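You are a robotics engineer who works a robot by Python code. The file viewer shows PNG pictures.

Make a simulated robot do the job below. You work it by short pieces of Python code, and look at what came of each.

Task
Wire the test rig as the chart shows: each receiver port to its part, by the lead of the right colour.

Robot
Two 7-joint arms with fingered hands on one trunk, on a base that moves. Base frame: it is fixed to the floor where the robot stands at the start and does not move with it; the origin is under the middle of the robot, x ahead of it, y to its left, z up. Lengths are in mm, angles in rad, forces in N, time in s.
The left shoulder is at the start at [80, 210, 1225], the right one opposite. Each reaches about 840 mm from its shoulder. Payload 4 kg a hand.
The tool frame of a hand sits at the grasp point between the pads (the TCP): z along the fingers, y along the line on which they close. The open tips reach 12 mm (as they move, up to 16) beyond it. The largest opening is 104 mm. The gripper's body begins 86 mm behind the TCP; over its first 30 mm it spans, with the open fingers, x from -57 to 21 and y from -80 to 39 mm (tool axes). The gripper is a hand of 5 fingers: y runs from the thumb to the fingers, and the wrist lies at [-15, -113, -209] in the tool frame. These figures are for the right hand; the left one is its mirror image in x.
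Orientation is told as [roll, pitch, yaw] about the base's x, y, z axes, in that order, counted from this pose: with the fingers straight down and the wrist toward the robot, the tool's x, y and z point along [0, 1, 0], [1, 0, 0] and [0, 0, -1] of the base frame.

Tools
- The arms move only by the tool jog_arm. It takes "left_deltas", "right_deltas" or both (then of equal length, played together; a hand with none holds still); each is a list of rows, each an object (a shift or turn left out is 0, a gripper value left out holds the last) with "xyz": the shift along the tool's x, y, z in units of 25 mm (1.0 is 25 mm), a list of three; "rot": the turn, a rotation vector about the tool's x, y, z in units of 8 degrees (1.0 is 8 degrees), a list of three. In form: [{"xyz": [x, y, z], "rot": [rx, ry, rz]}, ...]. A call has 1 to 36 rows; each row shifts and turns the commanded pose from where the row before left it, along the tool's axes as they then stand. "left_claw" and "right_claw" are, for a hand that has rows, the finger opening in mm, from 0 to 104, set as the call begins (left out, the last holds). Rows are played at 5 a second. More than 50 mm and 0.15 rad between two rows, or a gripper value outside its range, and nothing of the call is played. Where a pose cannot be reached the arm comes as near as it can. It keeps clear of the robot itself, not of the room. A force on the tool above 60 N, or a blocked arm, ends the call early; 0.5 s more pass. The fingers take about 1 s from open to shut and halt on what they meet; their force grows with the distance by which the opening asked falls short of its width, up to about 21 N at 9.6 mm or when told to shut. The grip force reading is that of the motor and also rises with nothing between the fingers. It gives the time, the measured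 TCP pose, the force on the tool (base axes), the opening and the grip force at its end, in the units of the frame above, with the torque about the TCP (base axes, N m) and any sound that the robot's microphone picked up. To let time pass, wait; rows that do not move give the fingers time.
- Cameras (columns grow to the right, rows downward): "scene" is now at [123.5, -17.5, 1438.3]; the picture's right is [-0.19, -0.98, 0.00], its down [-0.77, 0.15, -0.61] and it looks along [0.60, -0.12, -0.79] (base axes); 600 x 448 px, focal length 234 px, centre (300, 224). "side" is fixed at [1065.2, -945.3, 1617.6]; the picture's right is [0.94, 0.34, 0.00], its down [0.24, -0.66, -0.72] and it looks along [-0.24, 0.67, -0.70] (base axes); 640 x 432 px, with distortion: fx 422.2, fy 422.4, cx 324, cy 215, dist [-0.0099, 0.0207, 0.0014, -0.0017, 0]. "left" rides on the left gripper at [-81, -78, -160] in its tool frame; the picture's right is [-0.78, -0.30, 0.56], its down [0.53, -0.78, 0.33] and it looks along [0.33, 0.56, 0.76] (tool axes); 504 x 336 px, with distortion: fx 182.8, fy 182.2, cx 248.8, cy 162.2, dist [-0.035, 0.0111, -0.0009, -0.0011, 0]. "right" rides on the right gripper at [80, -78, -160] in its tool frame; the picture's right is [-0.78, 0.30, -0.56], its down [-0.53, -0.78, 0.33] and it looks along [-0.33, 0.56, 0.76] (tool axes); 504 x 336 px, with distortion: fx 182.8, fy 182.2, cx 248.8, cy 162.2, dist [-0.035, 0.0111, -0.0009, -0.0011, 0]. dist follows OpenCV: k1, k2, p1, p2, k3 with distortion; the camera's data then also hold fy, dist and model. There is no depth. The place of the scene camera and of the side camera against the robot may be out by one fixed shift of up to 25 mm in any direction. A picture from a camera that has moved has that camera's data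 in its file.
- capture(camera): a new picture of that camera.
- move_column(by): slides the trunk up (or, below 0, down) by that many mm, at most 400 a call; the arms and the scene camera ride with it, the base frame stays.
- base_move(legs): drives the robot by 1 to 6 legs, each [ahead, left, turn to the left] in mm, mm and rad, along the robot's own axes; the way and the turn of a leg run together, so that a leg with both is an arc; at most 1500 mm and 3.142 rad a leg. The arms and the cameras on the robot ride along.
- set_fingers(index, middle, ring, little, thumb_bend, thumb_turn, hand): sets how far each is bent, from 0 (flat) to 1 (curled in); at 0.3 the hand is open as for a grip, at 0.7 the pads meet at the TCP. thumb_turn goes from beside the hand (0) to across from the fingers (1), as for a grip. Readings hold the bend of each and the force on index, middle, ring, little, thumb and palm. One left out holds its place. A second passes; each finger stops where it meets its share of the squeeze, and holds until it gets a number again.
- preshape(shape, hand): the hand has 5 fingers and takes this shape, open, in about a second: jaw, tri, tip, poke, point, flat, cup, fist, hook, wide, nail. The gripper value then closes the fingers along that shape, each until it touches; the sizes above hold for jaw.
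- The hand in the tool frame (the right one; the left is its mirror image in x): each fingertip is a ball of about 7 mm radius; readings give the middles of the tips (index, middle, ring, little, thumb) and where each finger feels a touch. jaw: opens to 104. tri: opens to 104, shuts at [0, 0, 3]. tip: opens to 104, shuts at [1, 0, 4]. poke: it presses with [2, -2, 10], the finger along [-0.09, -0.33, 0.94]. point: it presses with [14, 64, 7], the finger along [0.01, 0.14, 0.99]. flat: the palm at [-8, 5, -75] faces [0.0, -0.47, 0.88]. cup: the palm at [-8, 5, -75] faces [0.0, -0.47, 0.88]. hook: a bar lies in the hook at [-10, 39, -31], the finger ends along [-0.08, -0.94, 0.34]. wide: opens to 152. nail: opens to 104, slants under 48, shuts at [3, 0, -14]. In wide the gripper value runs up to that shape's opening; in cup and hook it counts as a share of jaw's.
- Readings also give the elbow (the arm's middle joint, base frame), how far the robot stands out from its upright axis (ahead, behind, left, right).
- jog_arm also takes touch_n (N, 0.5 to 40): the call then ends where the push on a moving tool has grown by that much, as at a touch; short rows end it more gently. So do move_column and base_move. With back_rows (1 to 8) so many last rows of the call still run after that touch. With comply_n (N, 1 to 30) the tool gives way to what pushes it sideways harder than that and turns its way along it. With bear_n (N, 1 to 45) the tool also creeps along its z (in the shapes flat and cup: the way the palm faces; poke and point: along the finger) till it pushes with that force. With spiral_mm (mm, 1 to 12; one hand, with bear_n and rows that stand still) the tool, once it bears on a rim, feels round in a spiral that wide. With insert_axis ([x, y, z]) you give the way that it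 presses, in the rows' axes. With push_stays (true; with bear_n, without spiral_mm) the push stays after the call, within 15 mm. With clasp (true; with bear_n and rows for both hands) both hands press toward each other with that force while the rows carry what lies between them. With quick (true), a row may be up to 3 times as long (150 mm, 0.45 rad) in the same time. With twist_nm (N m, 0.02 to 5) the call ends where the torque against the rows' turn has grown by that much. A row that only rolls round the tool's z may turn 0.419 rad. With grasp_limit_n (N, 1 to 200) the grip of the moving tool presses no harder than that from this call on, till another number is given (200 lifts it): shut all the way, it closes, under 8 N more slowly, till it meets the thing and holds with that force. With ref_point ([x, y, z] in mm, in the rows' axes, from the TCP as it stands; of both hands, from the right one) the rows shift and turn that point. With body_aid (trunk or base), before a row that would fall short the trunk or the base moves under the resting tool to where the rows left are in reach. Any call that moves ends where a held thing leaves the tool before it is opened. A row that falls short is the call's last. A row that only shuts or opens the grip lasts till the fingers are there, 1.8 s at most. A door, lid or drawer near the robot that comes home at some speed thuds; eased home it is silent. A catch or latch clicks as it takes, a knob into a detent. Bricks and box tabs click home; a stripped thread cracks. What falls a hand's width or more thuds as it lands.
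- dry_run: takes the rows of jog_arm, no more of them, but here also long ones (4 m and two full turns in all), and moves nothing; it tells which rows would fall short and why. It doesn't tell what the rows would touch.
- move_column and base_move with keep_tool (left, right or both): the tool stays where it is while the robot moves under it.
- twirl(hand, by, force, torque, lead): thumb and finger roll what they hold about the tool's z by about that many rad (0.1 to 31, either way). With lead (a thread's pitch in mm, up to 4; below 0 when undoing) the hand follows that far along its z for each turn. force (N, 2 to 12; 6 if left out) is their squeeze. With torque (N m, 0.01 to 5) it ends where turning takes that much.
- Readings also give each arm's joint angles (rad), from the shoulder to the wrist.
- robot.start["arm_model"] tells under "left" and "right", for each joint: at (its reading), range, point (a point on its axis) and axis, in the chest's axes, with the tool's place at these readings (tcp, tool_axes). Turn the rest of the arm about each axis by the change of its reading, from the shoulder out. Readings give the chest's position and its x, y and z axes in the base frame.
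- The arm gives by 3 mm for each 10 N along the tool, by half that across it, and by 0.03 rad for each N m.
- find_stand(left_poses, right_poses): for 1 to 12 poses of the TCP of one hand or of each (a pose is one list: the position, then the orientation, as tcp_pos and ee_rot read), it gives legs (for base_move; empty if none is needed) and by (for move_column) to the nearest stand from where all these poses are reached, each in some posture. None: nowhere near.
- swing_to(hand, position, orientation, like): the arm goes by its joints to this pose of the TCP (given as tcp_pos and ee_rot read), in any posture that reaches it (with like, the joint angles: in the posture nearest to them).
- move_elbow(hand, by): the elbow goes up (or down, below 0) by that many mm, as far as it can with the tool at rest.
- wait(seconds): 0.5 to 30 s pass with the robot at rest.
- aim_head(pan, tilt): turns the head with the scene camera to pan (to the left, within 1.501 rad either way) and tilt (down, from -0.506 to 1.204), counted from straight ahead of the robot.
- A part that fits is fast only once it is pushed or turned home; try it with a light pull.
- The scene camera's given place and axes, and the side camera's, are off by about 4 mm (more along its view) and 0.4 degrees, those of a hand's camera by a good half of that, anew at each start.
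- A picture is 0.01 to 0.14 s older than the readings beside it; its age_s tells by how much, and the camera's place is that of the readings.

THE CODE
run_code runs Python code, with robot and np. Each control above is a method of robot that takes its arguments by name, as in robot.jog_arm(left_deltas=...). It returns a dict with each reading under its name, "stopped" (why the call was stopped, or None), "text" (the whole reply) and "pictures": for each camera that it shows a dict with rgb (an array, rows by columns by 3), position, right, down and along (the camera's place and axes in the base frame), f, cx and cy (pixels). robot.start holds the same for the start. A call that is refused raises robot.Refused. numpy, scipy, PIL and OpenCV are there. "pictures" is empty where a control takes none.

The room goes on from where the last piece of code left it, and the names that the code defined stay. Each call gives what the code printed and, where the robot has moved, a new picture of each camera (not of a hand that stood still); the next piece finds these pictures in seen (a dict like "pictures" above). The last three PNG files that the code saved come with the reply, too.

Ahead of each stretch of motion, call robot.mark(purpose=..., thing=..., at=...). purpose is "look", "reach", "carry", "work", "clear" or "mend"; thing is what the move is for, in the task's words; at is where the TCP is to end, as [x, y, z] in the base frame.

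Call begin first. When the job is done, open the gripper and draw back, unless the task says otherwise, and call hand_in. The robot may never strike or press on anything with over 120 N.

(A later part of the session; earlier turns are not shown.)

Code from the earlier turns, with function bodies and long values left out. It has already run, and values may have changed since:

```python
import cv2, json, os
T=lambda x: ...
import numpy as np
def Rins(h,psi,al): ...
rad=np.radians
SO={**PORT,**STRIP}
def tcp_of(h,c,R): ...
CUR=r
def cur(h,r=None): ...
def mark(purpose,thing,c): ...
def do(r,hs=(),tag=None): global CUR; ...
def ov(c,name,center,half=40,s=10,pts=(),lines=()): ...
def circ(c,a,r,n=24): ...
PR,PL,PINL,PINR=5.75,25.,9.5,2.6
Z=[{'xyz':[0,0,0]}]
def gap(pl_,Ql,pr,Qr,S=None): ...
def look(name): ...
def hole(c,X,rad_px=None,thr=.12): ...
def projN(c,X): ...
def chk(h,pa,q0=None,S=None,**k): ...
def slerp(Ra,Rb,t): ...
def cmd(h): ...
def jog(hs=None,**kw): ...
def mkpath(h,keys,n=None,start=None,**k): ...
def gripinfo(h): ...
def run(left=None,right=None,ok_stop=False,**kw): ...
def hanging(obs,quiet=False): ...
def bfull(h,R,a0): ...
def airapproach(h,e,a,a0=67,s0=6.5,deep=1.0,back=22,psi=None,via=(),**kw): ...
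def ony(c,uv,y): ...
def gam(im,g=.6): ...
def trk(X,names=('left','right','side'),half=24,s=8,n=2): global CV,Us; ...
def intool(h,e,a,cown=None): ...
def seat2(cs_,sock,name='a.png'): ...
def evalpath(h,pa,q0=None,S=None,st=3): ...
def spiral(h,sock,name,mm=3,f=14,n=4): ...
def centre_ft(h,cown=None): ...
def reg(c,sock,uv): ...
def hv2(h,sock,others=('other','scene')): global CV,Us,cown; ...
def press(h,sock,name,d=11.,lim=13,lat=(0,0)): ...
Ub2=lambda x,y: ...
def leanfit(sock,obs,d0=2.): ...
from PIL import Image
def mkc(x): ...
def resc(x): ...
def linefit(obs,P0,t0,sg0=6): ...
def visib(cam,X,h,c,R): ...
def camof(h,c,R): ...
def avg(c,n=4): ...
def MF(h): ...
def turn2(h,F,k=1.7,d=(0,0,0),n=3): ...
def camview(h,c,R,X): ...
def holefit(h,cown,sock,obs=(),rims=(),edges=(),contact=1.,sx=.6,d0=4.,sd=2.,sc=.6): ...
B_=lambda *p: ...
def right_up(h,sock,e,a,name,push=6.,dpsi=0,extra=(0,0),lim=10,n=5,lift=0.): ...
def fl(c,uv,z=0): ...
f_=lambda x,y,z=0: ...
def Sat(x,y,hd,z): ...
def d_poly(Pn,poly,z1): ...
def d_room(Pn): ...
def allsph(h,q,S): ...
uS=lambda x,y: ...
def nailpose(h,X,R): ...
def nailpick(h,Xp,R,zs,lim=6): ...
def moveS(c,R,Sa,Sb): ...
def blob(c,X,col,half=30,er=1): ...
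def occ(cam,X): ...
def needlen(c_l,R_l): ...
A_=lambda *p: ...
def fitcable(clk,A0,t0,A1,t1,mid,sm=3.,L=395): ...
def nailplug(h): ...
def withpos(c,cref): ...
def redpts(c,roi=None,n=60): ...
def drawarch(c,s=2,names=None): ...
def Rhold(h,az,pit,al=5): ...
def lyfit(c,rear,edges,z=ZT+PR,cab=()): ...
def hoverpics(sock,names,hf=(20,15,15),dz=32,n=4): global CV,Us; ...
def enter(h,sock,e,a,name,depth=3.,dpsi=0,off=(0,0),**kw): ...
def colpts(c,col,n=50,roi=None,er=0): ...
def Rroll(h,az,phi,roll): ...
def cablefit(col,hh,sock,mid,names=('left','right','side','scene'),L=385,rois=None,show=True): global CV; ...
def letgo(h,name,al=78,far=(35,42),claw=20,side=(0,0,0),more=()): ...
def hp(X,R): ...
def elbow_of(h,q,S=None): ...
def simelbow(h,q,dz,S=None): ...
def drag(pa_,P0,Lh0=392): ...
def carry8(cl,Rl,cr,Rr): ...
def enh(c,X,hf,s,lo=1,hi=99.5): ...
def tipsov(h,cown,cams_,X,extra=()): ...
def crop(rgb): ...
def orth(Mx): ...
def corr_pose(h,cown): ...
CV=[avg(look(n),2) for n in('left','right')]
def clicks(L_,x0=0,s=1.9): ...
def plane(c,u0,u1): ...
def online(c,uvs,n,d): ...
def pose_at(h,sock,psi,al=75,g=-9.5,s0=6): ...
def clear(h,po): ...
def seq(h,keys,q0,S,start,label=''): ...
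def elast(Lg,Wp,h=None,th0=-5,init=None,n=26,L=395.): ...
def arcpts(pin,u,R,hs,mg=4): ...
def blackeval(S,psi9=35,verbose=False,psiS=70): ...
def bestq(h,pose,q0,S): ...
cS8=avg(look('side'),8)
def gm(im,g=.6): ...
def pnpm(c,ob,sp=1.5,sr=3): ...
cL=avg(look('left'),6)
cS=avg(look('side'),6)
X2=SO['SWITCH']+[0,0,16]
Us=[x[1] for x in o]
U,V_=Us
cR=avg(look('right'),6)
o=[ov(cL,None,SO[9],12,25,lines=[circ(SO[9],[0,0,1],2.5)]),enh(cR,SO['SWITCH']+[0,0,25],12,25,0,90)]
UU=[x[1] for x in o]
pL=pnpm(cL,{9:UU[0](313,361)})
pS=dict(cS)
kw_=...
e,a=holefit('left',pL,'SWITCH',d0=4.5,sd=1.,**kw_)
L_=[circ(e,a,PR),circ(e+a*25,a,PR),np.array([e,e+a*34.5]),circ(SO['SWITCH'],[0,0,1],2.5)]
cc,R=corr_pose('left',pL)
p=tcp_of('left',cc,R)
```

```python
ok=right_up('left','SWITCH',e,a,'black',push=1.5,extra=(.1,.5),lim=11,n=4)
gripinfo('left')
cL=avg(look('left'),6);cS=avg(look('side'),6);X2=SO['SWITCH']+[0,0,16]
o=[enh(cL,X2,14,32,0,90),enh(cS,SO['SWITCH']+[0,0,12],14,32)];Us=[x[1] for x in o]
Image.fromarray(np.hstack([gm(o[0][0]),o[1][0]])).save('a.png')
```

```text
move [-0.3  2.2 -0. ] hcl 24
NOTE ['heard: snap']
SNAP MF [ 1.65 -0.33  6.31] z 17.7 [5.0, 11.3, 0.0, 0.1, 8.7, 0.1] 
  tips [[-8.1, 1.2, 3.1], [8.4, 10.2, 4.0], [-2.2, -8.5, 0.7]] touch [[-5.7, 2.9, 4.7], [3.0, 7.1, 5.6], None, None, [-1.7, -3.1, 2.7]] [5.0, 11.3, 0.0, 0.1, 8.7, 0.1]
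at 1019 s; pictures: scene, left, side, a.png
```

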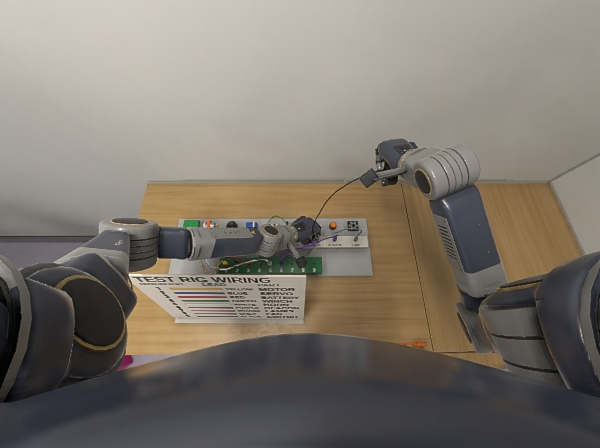

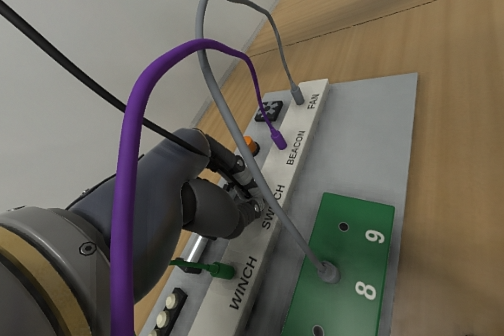

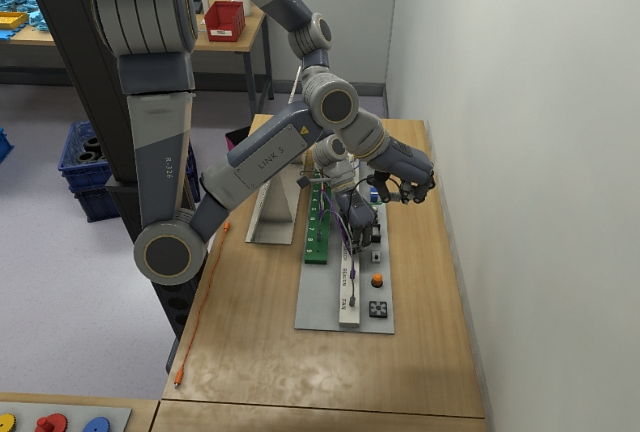

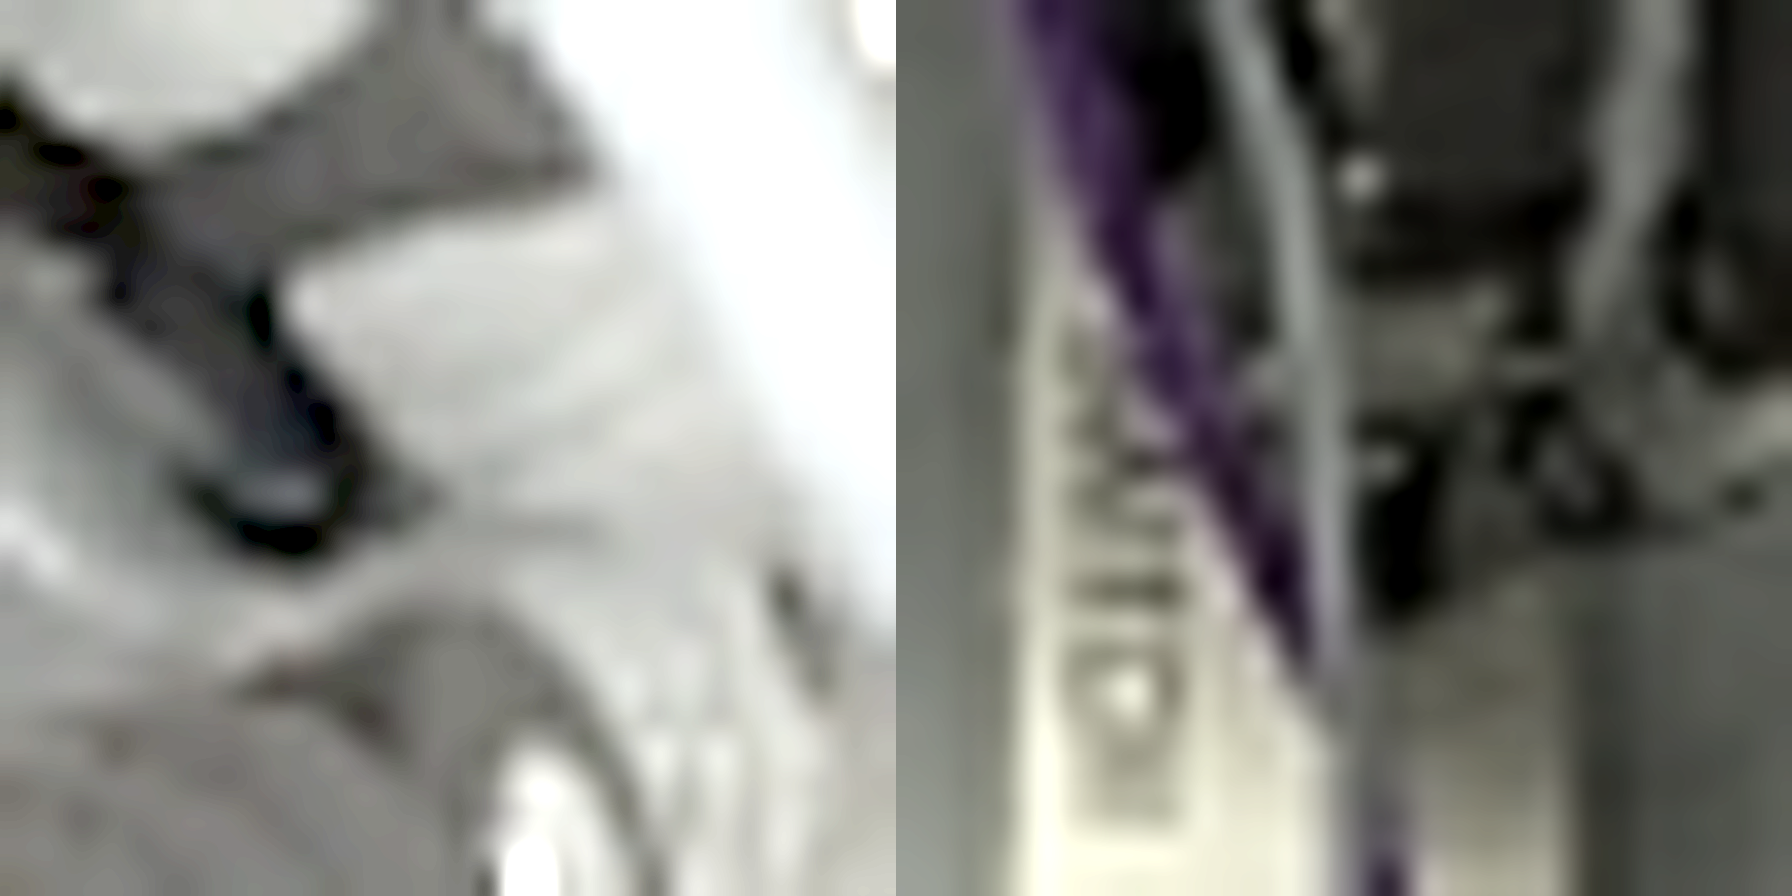

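```python
cl,Rl=cmd('left');cr,Rr=cmd('right');print(T(cL['position']).round(0),CUR['left_joint angles'])
b=bfull('left',Rl,80);b[2]=0;b/=np.linalg.norm(b)
p0=[(cl+[0,0,k],Rl) for k in (1.5,3,4.5,5)];Rc_=Rins('left',rad(2),rad(67));Vg=np.array([875,-645,1022.])
pl=p0+mkpath('left',[(cl-b*7+[0,0,17],Rl),(cl+[22,20,50],Rl),(cl+[55,42,105],slerp(Rl,Rc_,.15)),(cl+[105,25,185],slerp(Rl,Rc_,.6)),(Vg+[20,64,48],Rc_)],start=p0[-1],v=18)
pr=[(cr,Rr)]*8;pr+=mkpath('right',[hp([890,-720,1100],slerp(Rr,Rroll('right',-92,15,22),.5)),hp([900,-748,1025],Rroll('right',-92,15,22))],start=pr[-1],n=len(pl)-8)
Ql=chk('left',pl);Qr=chk('right',pr);print('gap',gap(pl,Ql,pr,Qr),evalpath('left',pl)[0],evalpath('right',pr)[0])
print([clear('left',p_)[0] for p_ in pl[3:16]])
print([int(np.linalg.norm(q_[0]-q_[1][:,2]*18.5-SO['SWITCH']-[0,0,25])) for q_ in pr[::3]])
```

```text
[ 680. -480.  996.] [0.557, 0.654, -2.183, 1.178, -0.419, -0.218, 1.484]
left n 24 armcl 22 handcl 24 jm 0.28 err 0.0 sw [99, 106, 110, 112, 109, 106] qend [ 0.19  1.22 -1.88  1.57  0.44 -0.96  1.95]
  rig 10@0 table 47 {'purple': '14@0'}
right n 24 armcl 168 handcl 92 jm 0.42 err 0.0 sw [29, 29, 28, 27, 26, 25] qend [ 1.24  0.6  -1.25  1.46  0.85 -1.26  0.04]
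  rig 205@23 table 205 {}
gap 109 {'j2': 1.25, 'jm': 0.28, 'q6': 0.2, 'arm': 22, 'body': 111, 'hcl': 24, 'err': 0.0, 'dq': 0.08} {'j2': 0.6, 'jm': 0.42, 'q6': 1.26, 'arm': 168, 'body': 114, 'hcl': 92, 'err': 0.0, 'dq': 0.06}
[{'purple': 15}, {'purple': 18}, {}, {}, {}, {}, {}, {}, {}, {}, {}, {}, {}]
[344, 344, 344, 344, 343, 338, 328, 315]
at 1019 s; pictures: none, as the robot has not moved
```

```python
mark('clear','black lead',pl[-1][0])
r=run(left=pl,right=pr,left_claw=20);gripinfo('right')
cL=avg(look('left'));cS=avg(look('side'));cR=avg(look('right'));cC=avg(look('scene'))
seat2([cL,cS,cR],'SWITCH','b.png')
big=lambda c_,s=1.9:cv2.resize(c_['rgb'],None,fx=s,fy=s,interpolation=cv2.INTER_CUBIC)
Image.fromarray(np.hstack([big(cL),big(cR)])).save('a.png')
```

```text
left c [ 895.1 -579.8 1071.5] sw 107 jm 0.68 armcl 161 F [-0.2 -0.4 -0.2] w 19.5 ff [0.0, 0.1]
right c [ 893.5 -747.7 1006.3] sw 24 jm 0.61 armcl 171 F [-0.4  0.3 -0.6] w 6.4 ff [4.5, 4.3]
  err {'left': [0.1, 1.2, 1.5], 'right': [-1.7, -1.7, -0.6]}
  tips [[3.0, 10.0, -12.5], [-9.3, -3.3, -58.1], [2.8, -13.0, -15.5]] touch [[2.5, 4.4, -12.0], None, None, None, [3.2, -6.8, -13.5]] [4.5, 0.0, 0.0, 0.0, 4.3, 0.1]
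left holes 0 shift [0. 0. 0.] [0. 0. 0.] rms None
side holes 0 shift [0. 0. 0.] [0. 0. 0.] rms None
right holes 1 shift [ 0.4  0.1 -0.1] [-0.6 -0.3 -0.5] rms 0.0
at 1024 s; pictures: scene, right, left, side, b.png, a.png
```

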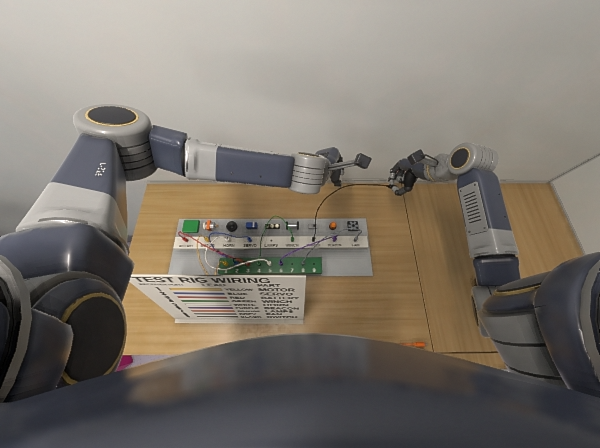

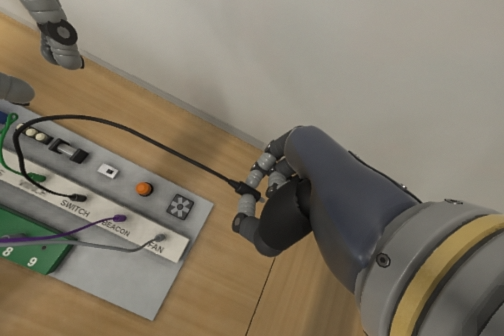

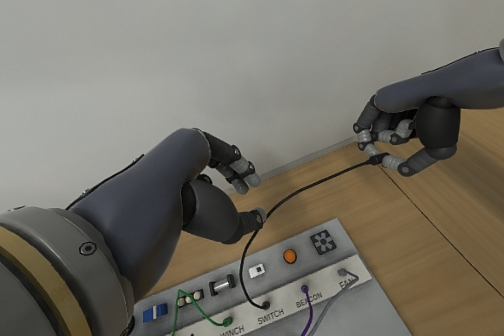

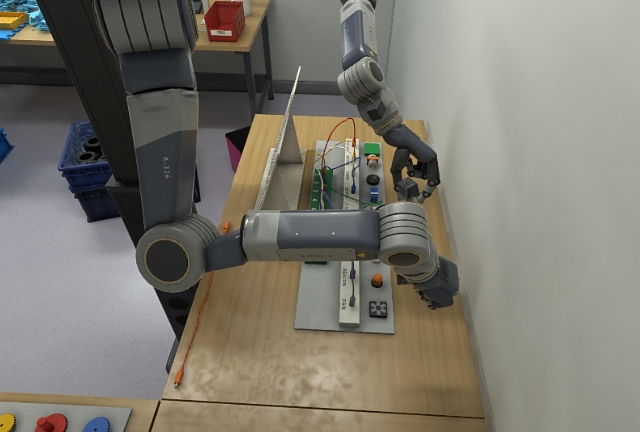

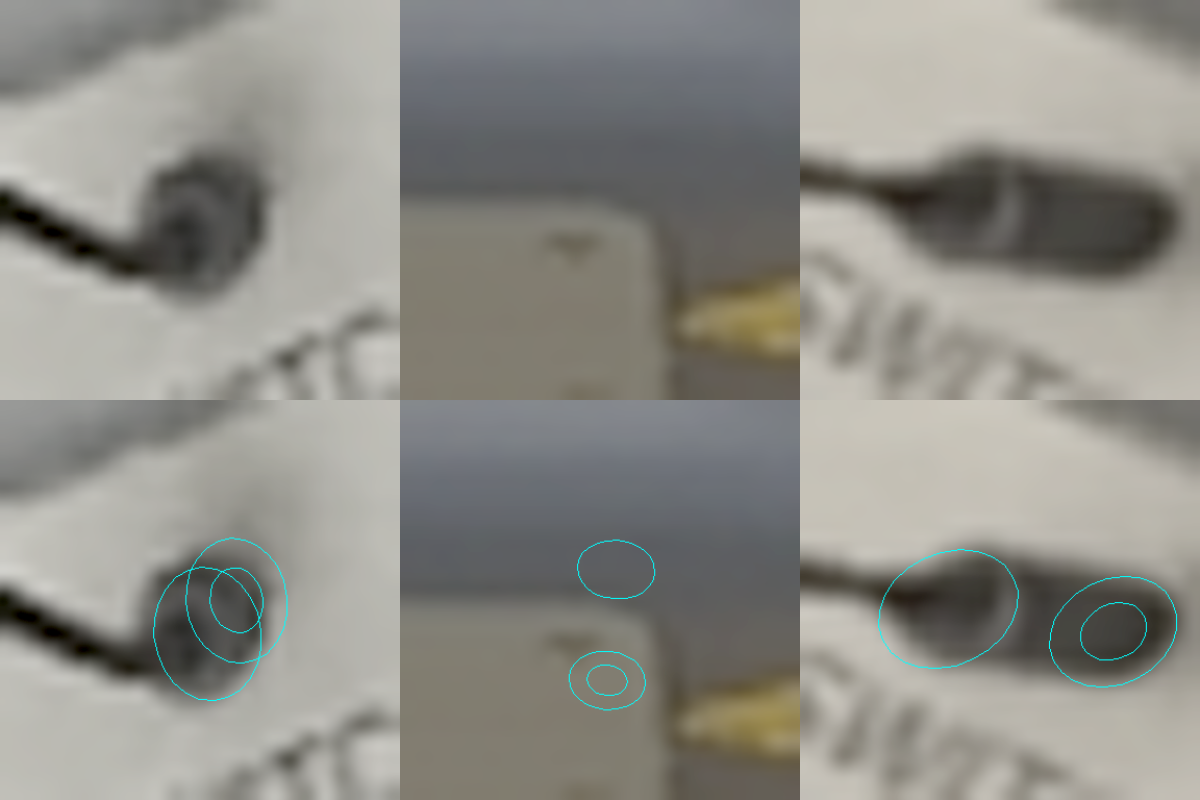

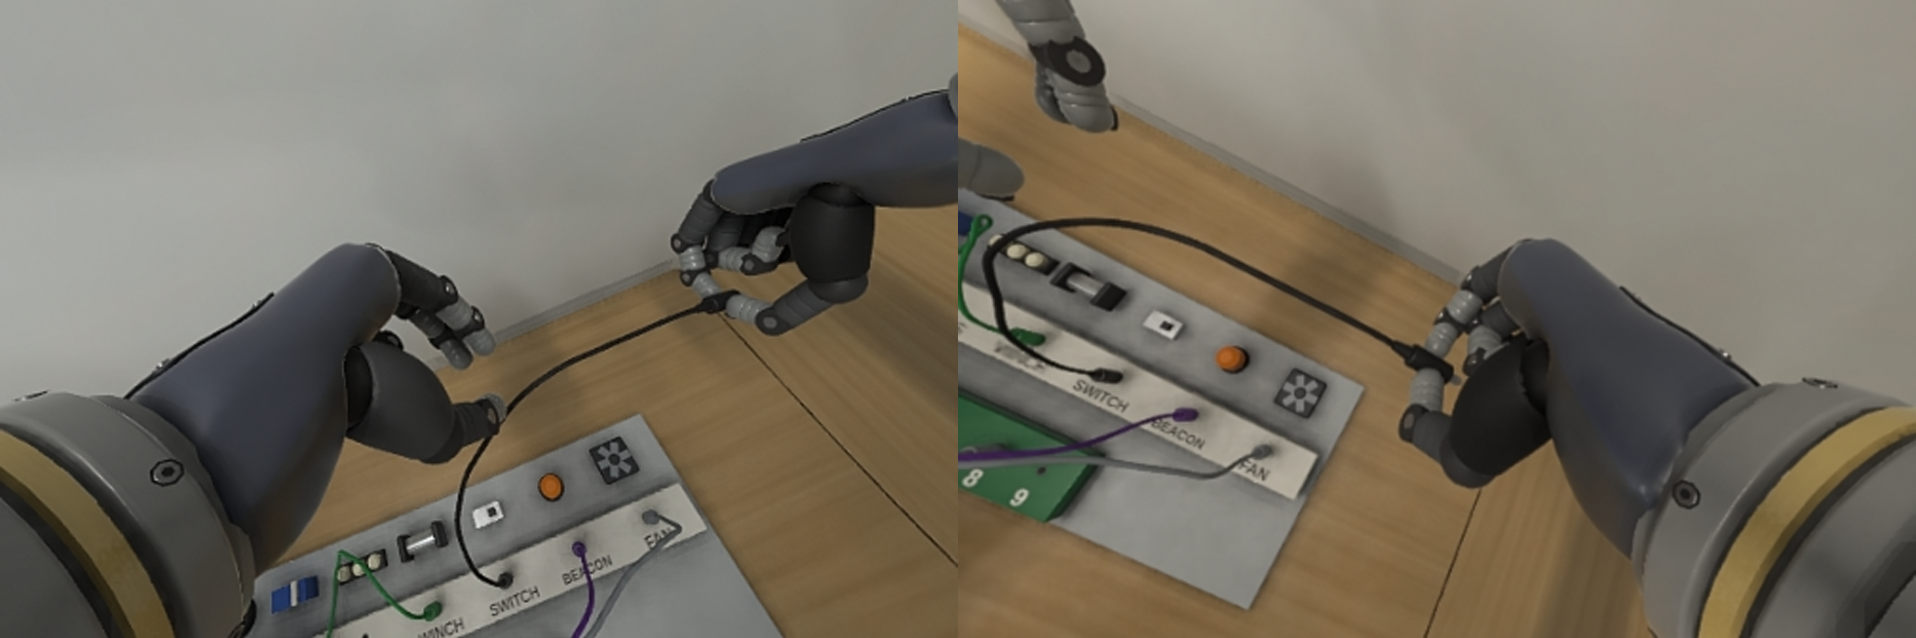

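```python
kl=clicks([(685,313),(640,332),(600,350),(560,369),(530,388),(508,410),(485,438),(468,470),(459,505),(462,545),(478,575)])
kr=clicks([(1385,340),(1340,315),(1290,287),(1240,262),(1190,239),(1140,224),(1090,221),(1040,226),(1002,243),(988,268),(997,305),(1012,340),(1045,362)],958)
kc=np.array([(380,184),(360,184),(345,186),(332,191),(322,201),(316,213)],float)
m,Rn=nailplug('right');t0=Rn[:,0];A0=m+t0*11.5;A1=SO['SWITCH']+[0,0,PL]
Cv=fitcable([(cL,kl),(cR,kr)],A0,t0,A1,np.array([0,0,1.]),[(890,-680,1030),(870,-620,1030),(835,-565,1000),(805,-530,940)])
im=[cv2.resize(c_['rgb'],None,fx=1.9,fy=1.9,interpolation=cv2.INTER_CUBIC) for c_ in (cL,cR)]
for i_,c_ in zip(im,(cL,cR)):
    for u in projN(c_,Cv[::10]): cv2.circle(i_,tuple(int(x) for x in (u+.5)*1.9),1,(0,255,255),-1)
Image.fromarray(np.hstack(im)).save('a.png');print(np.round(np.min(np.linalg.norm(projN(cC,Cv)[None]-kc[:,None],axis=2),1),1))
```

```text
rms px 1.32 len 396
0 [ 896. -739. 1026.] [0.01 0.97 0.25]
40 [ 896. -700. 1032.] [-0.01  1.    0.09]
80 [ 897. -660. 1034.] [ 0.04  1.   -0.06]
100 [ 896. -640. 1032.] [-0.08  1.   -0.05]
120 [ 894. -620. 1031.] [-0.14  0.99 -0.06]
140 [ 890. -600. 1030.] [-0.22  0.97 -0.12]
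180 [ 877. -564. 1021.] [-0.45  0.83 -0.32]
220 [ 855. -537. 1003.] [-0.63  0.52 -0.58]
280 [ 819. -518.  960.] [-0.49  0.15 -0.86]
340 [ 799. -516.  904.] [-0.22 -0.05 -0.98]
[1.2 0.7 0.7 0.7 0.2 0.3]
at 1024 s; pictures: a.png
```

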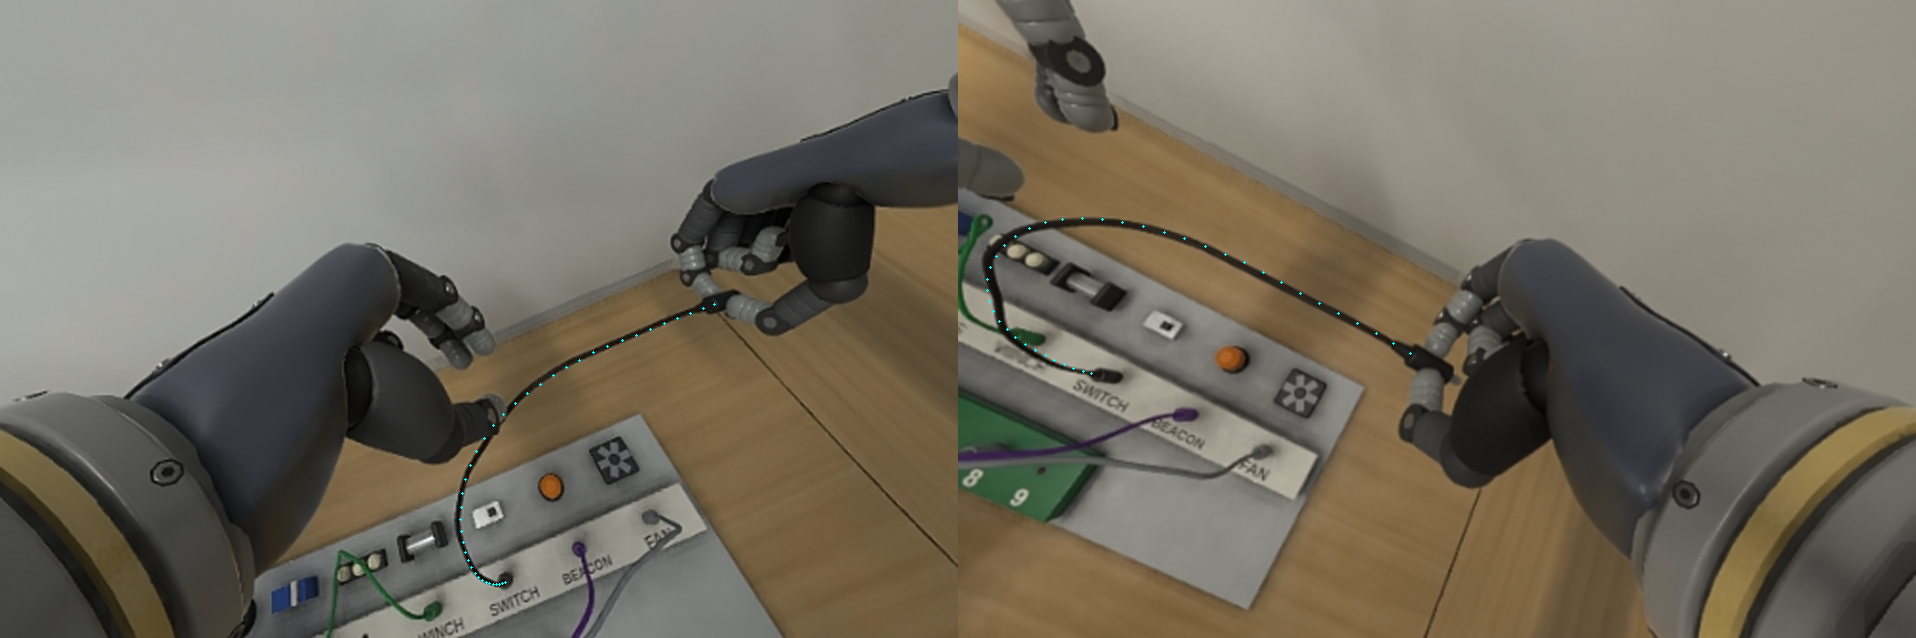

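```python
V=Cv[110];Rc_=Rins('left',rad(2),rad(67));zc=Rc_[:,2];tg=V+zc*15
pl=mkpath('left',[(V-zc*22,Rc_),(tg,Rc_)],v=12);Ql=chk('left',pl);g=gap(pl,Ql,[cur('right')],[np.array(CUR['right_joint angles'])]);print('gap',g,tg.round(0))
assert g>8
mark('reach','black lead, cable',tg)
r=run(left=pl,left_claw=30)
r=jog(left_deltas=Z*5,left_claw=0,grasp_limit_n=7);gripinfo('left');gripinfo('right')
cL=look('left');cR=look('right')
Image.fromarray(np.hstack([gam(ov(cL,None,V,50,8)[0]),gam(ov(cR,None,V,50,8)[0])])).save('a.png');Image.fromarray(np.zeros((8,8,3),np.uint8)).save('b.png')
```

```text
left n 9 armcl 134 handcl 109 jm 0.69 err 0.0 sw [108, 110, 112] qend [-0.04  1.12 -1.86  1.31  0.37 -0.91  2.01]
  rig 193@8 table 223 {}
gap 51 [ 895. -636. 1018.]
left c [ 894.2 -637.  1017.3] sw 112 jm 0.7 armcl 133 F [ 0.  -0.6 -0.8] w 26.9 ff [0.1, 0.0]
  err {'left': [-0.8, -1.2, -0.8]}
left c [ 894.3 -636.9 1017.5] sw 112 jm 0.7 armcl 133 F [-0.4 -0.6  0.3] w 0.0 ff [0.1, 0.0]
  tips [[-7.8, 4.2, 5.2], [9.1, 4.0, 3.6], [-0.6, -3.0, 3.0]] touch None [0.1, 0.0, 0.1, 0.1, 0.0, 0.0]
  tips [[3.9, 9.5, -14.3], [-9.3, -3.3, -58.1], [3.5, -13.1, -14.5]] touch [[3.7, 4.2, -13.0], None, None, None, [3.1, -6.2, -14.0]] [4.7, 0.0, 0.0, 0.2, 4.7, 0.0]
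at 1029 s; pictures: scene, left, side, a.png, b.png
```

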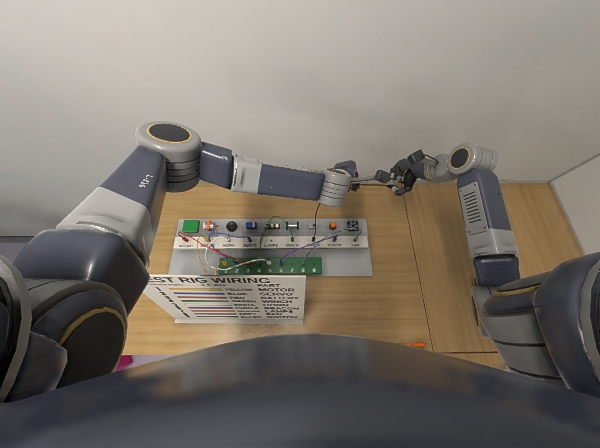

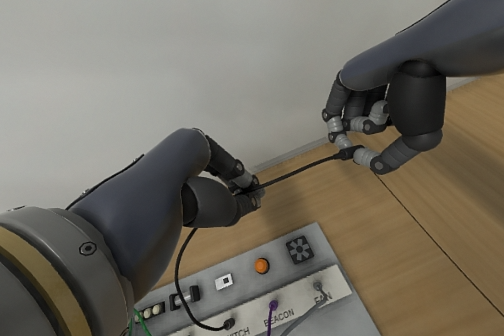

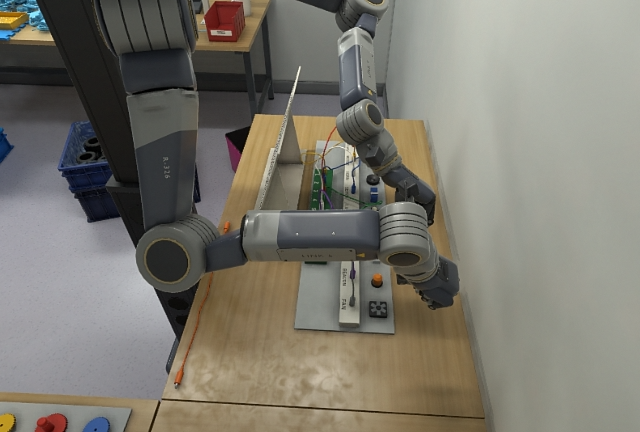

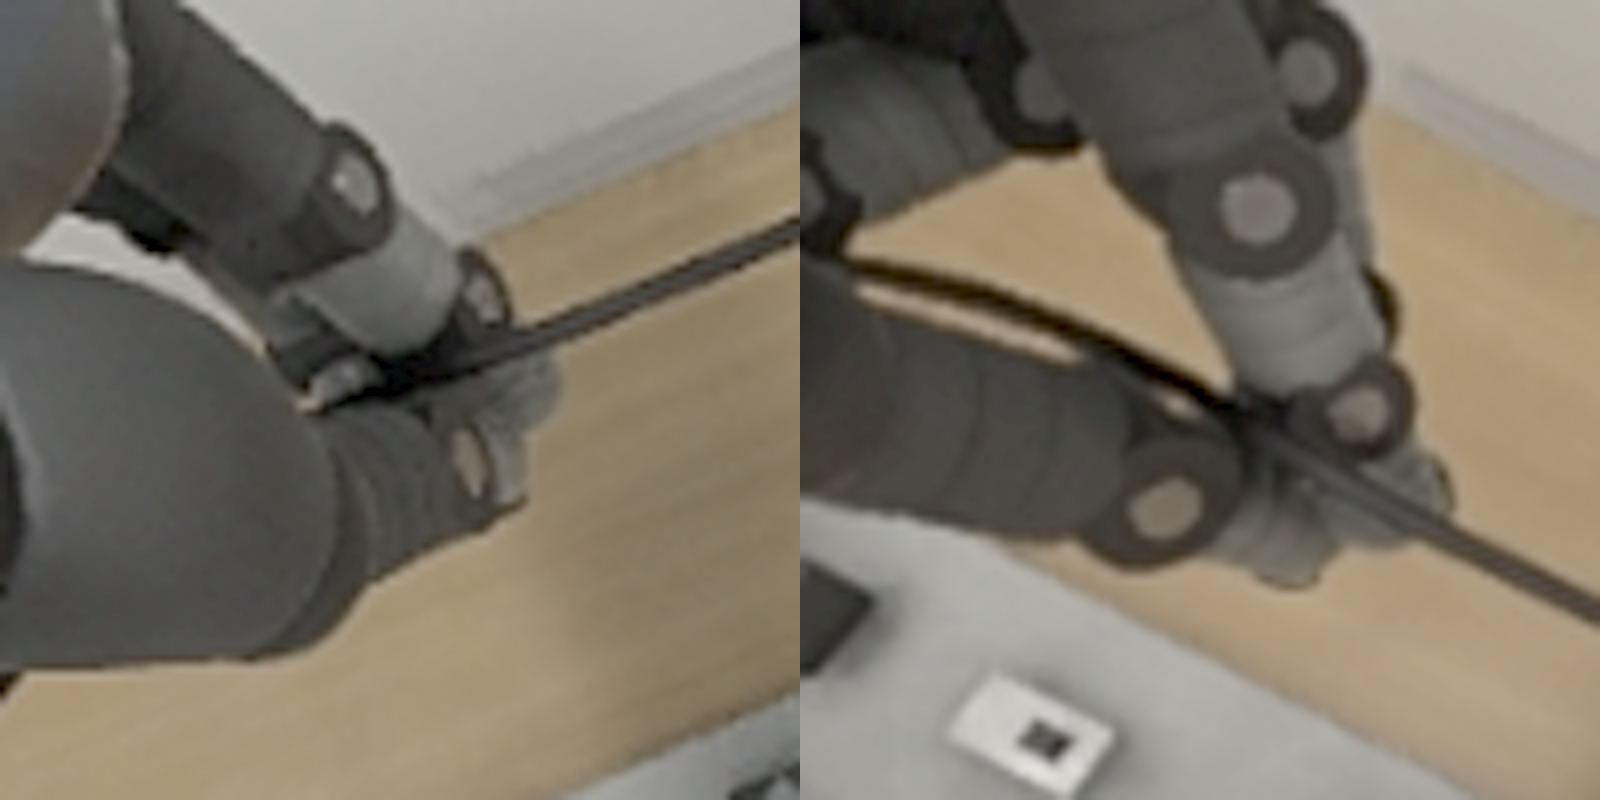

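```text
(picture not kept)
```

```python
cr,Rr=cmd('right');Rt=Rins('right',rad(15),rad(75))
p1=mkpath('right',[(cr+[0,10,-45],slerp(Rr,Rt,.25))],v=9);
so=np.array([910,-748,950.])
p2=[p1[-1]]*3+mkpath('right',[(p1[-1][0]+[6,-22,4],slerp(Rr,Rt,.5)),(so,Rt)],start=p1[-1],v=10)
Q=chk('right',p1+p2);print('gap',gap([cur('left')],[np.array(CUR['left_joint angles'])],p1+p2,Q))
mark('carry','black lead, free plug hung from the left hand',p1[-1][0])
r=run(right=p1)
mark('clear','black lead, free plug',so)
r=run(right=p2,right_claw=30)
do(robot.preshape(shape='tri',hand='right'),[])
e0=np.array([893,-682,938.]);trk(e0,('right','left'),half=45,s=7)
```

```text
right n 18 armcl 170 handcl 88 jm 0.52 err 0.0 sw [22, 20, 20, 19, 18, 16] qend [ 1.34  0.48 -1.29  1.31  1.   -0.98 -0.5 ]
  rig 162@7 table 155 {}
gap 46
right c [ 894.4 -737.5  962.2] sw 20 jm 0.57 armcl 179 F [-0.4  1.1  0.2] w 6.7 ff [4.7, 4.7]
  err {'right': [0.3, -0.2, 0.6]}
right c [ 910.3 -747.8  950.1] sw 15 jm 0.52 armcl 186 F [ 0.8  0.4 -0.7] w 29.9 ff [0.0, 0.1]
  err {'right': [0.3, 0.2, 0.1]}
at 1035 s; pictures: scene, right, side, a.png
```

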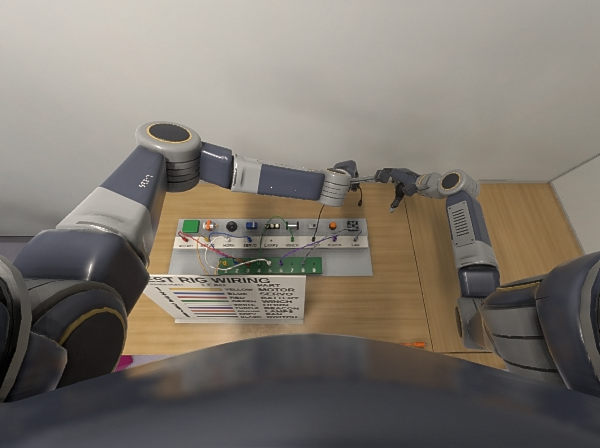

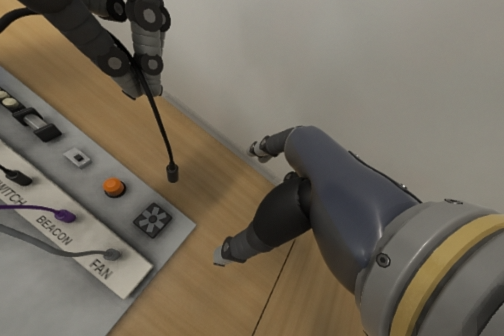

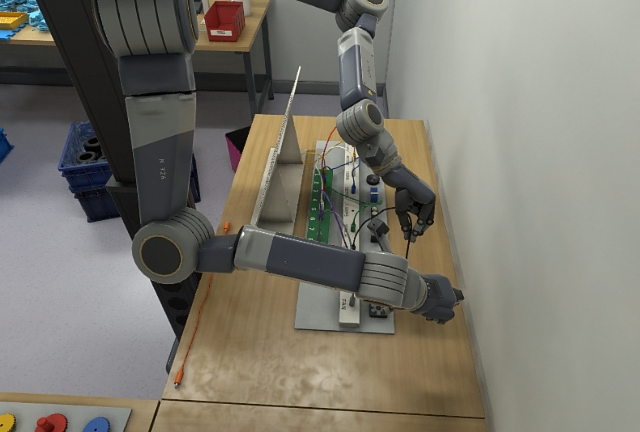

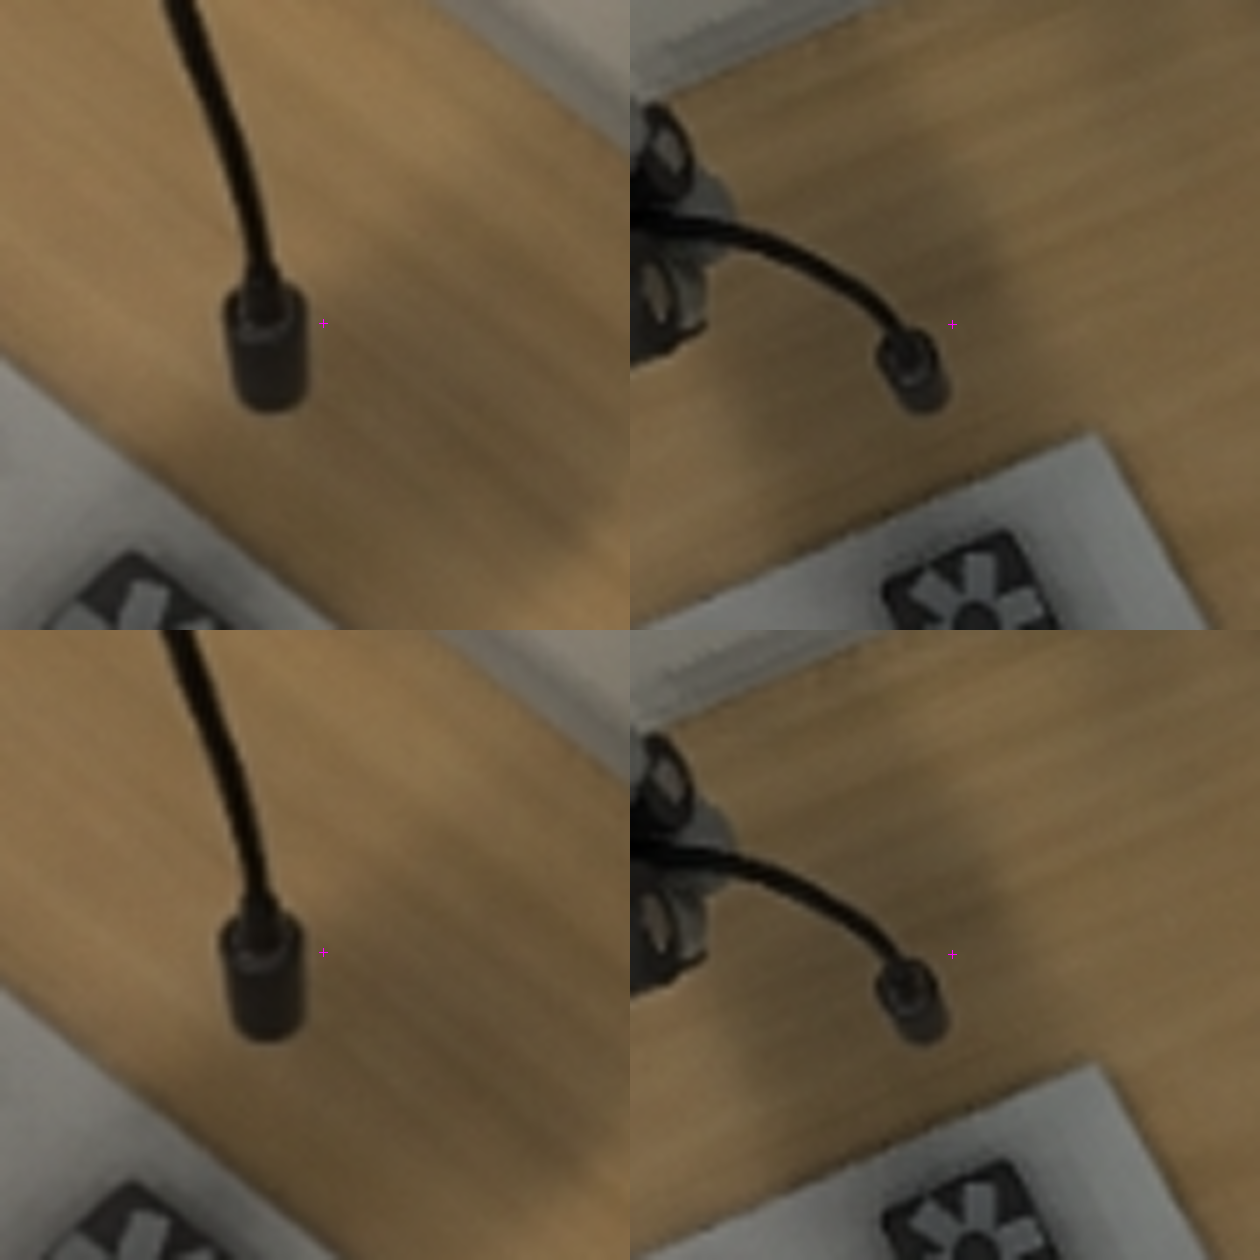

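```python
cR0,cL0=CV;o0=[(cR0,Us[0](263,944-630),Us[0](267,1007-630),.4),(cL0,Us[1](907-630,987-630),Us[1](922-630,1018-630),.5)]
e,a=hanging(o0)
mark('reach','black lead, free plug',e+a*6)
b=np.array([-np.sin(rad(15)),np.cos(rad(15)),0])
r=airapproach('right',e-b*6,a,a0=76,s0=6,deep=.5,psi=15,right_claw=26)
cR=avg(look('right'));cL=avg(look('left'))
o=[enh(c_,e,30,14) for c_ in (cR,cL)];Us=[x[1] for x in o]
Image.fromarray(np.hstack([gam(x[0]) for x in o])).save('a.png')
gripinfo('right')
```

```text
rear [ 891.2 -672.1  930.7] a [-0.   -0.04 -1.  ] res [ 0.4 -1.2  0.9  0.3  1.4  1.4 -0.9  1.3 -0.  -0. ]
right n 9 armcl 187 handcl 89 jm 0.44 err 0.0 sw [13, 12, 10] qend [ 1.43  0.27 -1.43  1.42  0.69 -0.92 -0.39]
  rig 112@8 table 129 {}
  gap 23
right c [ 891.8 -678.3  923.6] sw 10 jm 0.43 armcl 209 F [ 0.4 -0.8  1.4] w 23.8 ff [0.1, 0.0]
  err {'right': [-0.3, -0.6, -1.1]}
  tips [[9.3, 19.5, 3.4], [-9.1, 19.7, 4.6], [-0.4, -19.7, 3.4]] touch None [0.1, 0.1, 0.1, 0.0, 0.0, 0.1]
at 1038 s; pictures: scene, right, side, a.png
```

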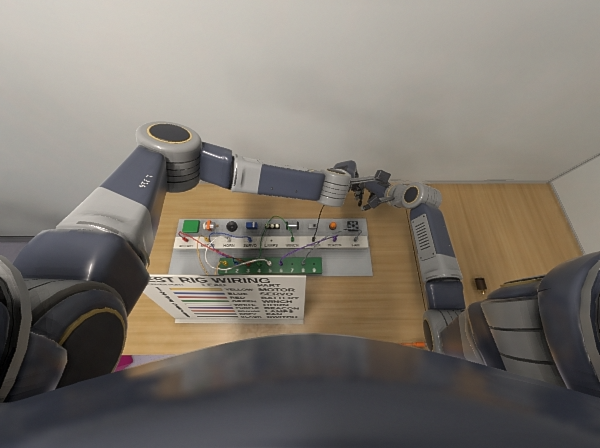

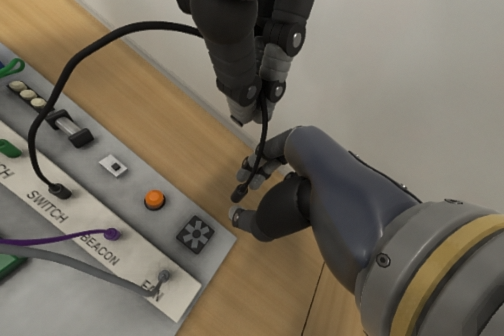

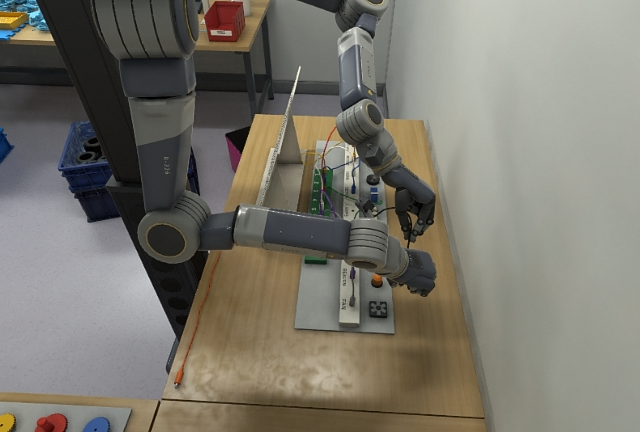

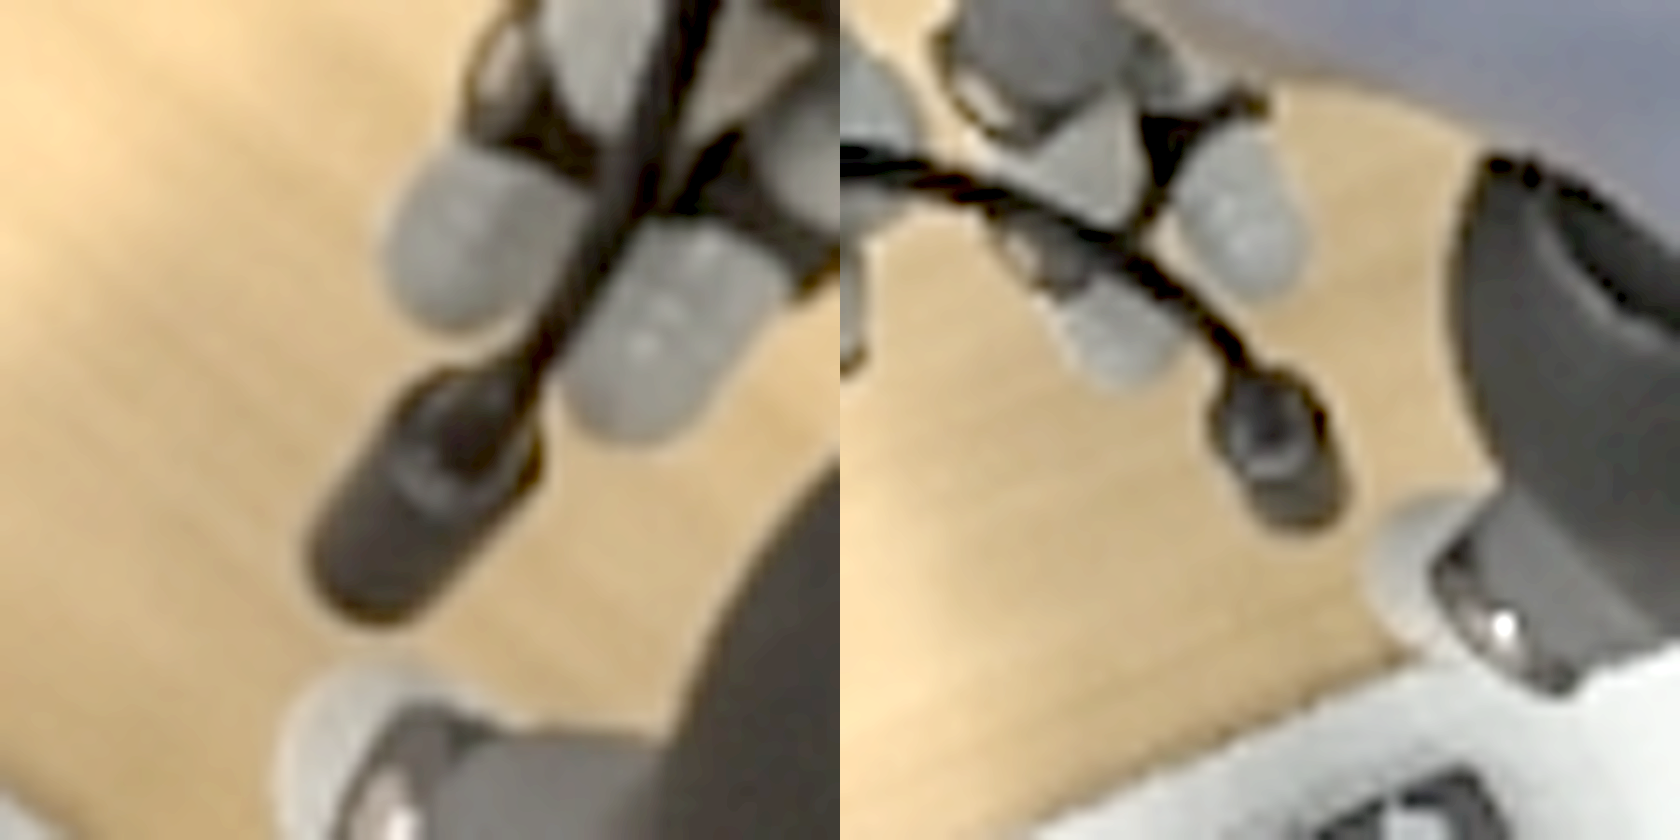

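```python
o1=[(cR,Us[0](466,440),Us[0](374,553),.3),(cL,Us[1](1268-840,424),Us[1](1297-840,482),.5)]
for ob in ([o0[0],o1[0]],[o0[0]]+o1,o1):
    e,a=hanging(ob);q,s_=intool('right',e,a,cR)
e,a=hanging([o0[0],o1[0]])
tipsov('right',cR,[(cR,30,14),(cL,30,14)],np.array([891.2,-672.1,930.7]),extra=[circ(e,a,5.75),circ(e+a*25,a,5.75)])
```

```text
rear [ 888.4 -674.3  938.4] a [ 0.01 -0.06 -1.  ] res [-0.6 -1.5  1.1  1.   0.5  0.9 -0.9 -0.5  0.  -0.1]
  axis at fingertip level: xy [ 3.2 -2.2] s 13.7 alpha 75 ay 0
rear [ 889.4 -673.8  936.6] a [ 0.   -0.06 -1.  ] res [ 0.2 -1.9  1.9  0.7 -1.1 -0.7 -2.1 -1.6  5.1 -0.3  3.3  0.1  0.  -0.1]
  axis at fingertip level: xy [ 3.5 -1.2] s 11.9 alpha 75 ay -0
rear [ 893.  -674.3  929.5] a [-0.02 -0.08 -1.  ] res [-1.6 -0.9 -1.2 -0.8  3.6 -2.2  2.8 -1.7 -0.  -0.1]
  axis at fingertip level: xy [2.3 2.2] s 5.0 alpha 74 ay -2
rear [ 888.4 -674.3  938.4] a [ 0.01 -0.06 -1.  ] res [-0.6 -1.5  1.1  1.   0.5  0.9 -0.9 -0.5  0.  -0.1]
at 1038 s; pictures: a.png
```

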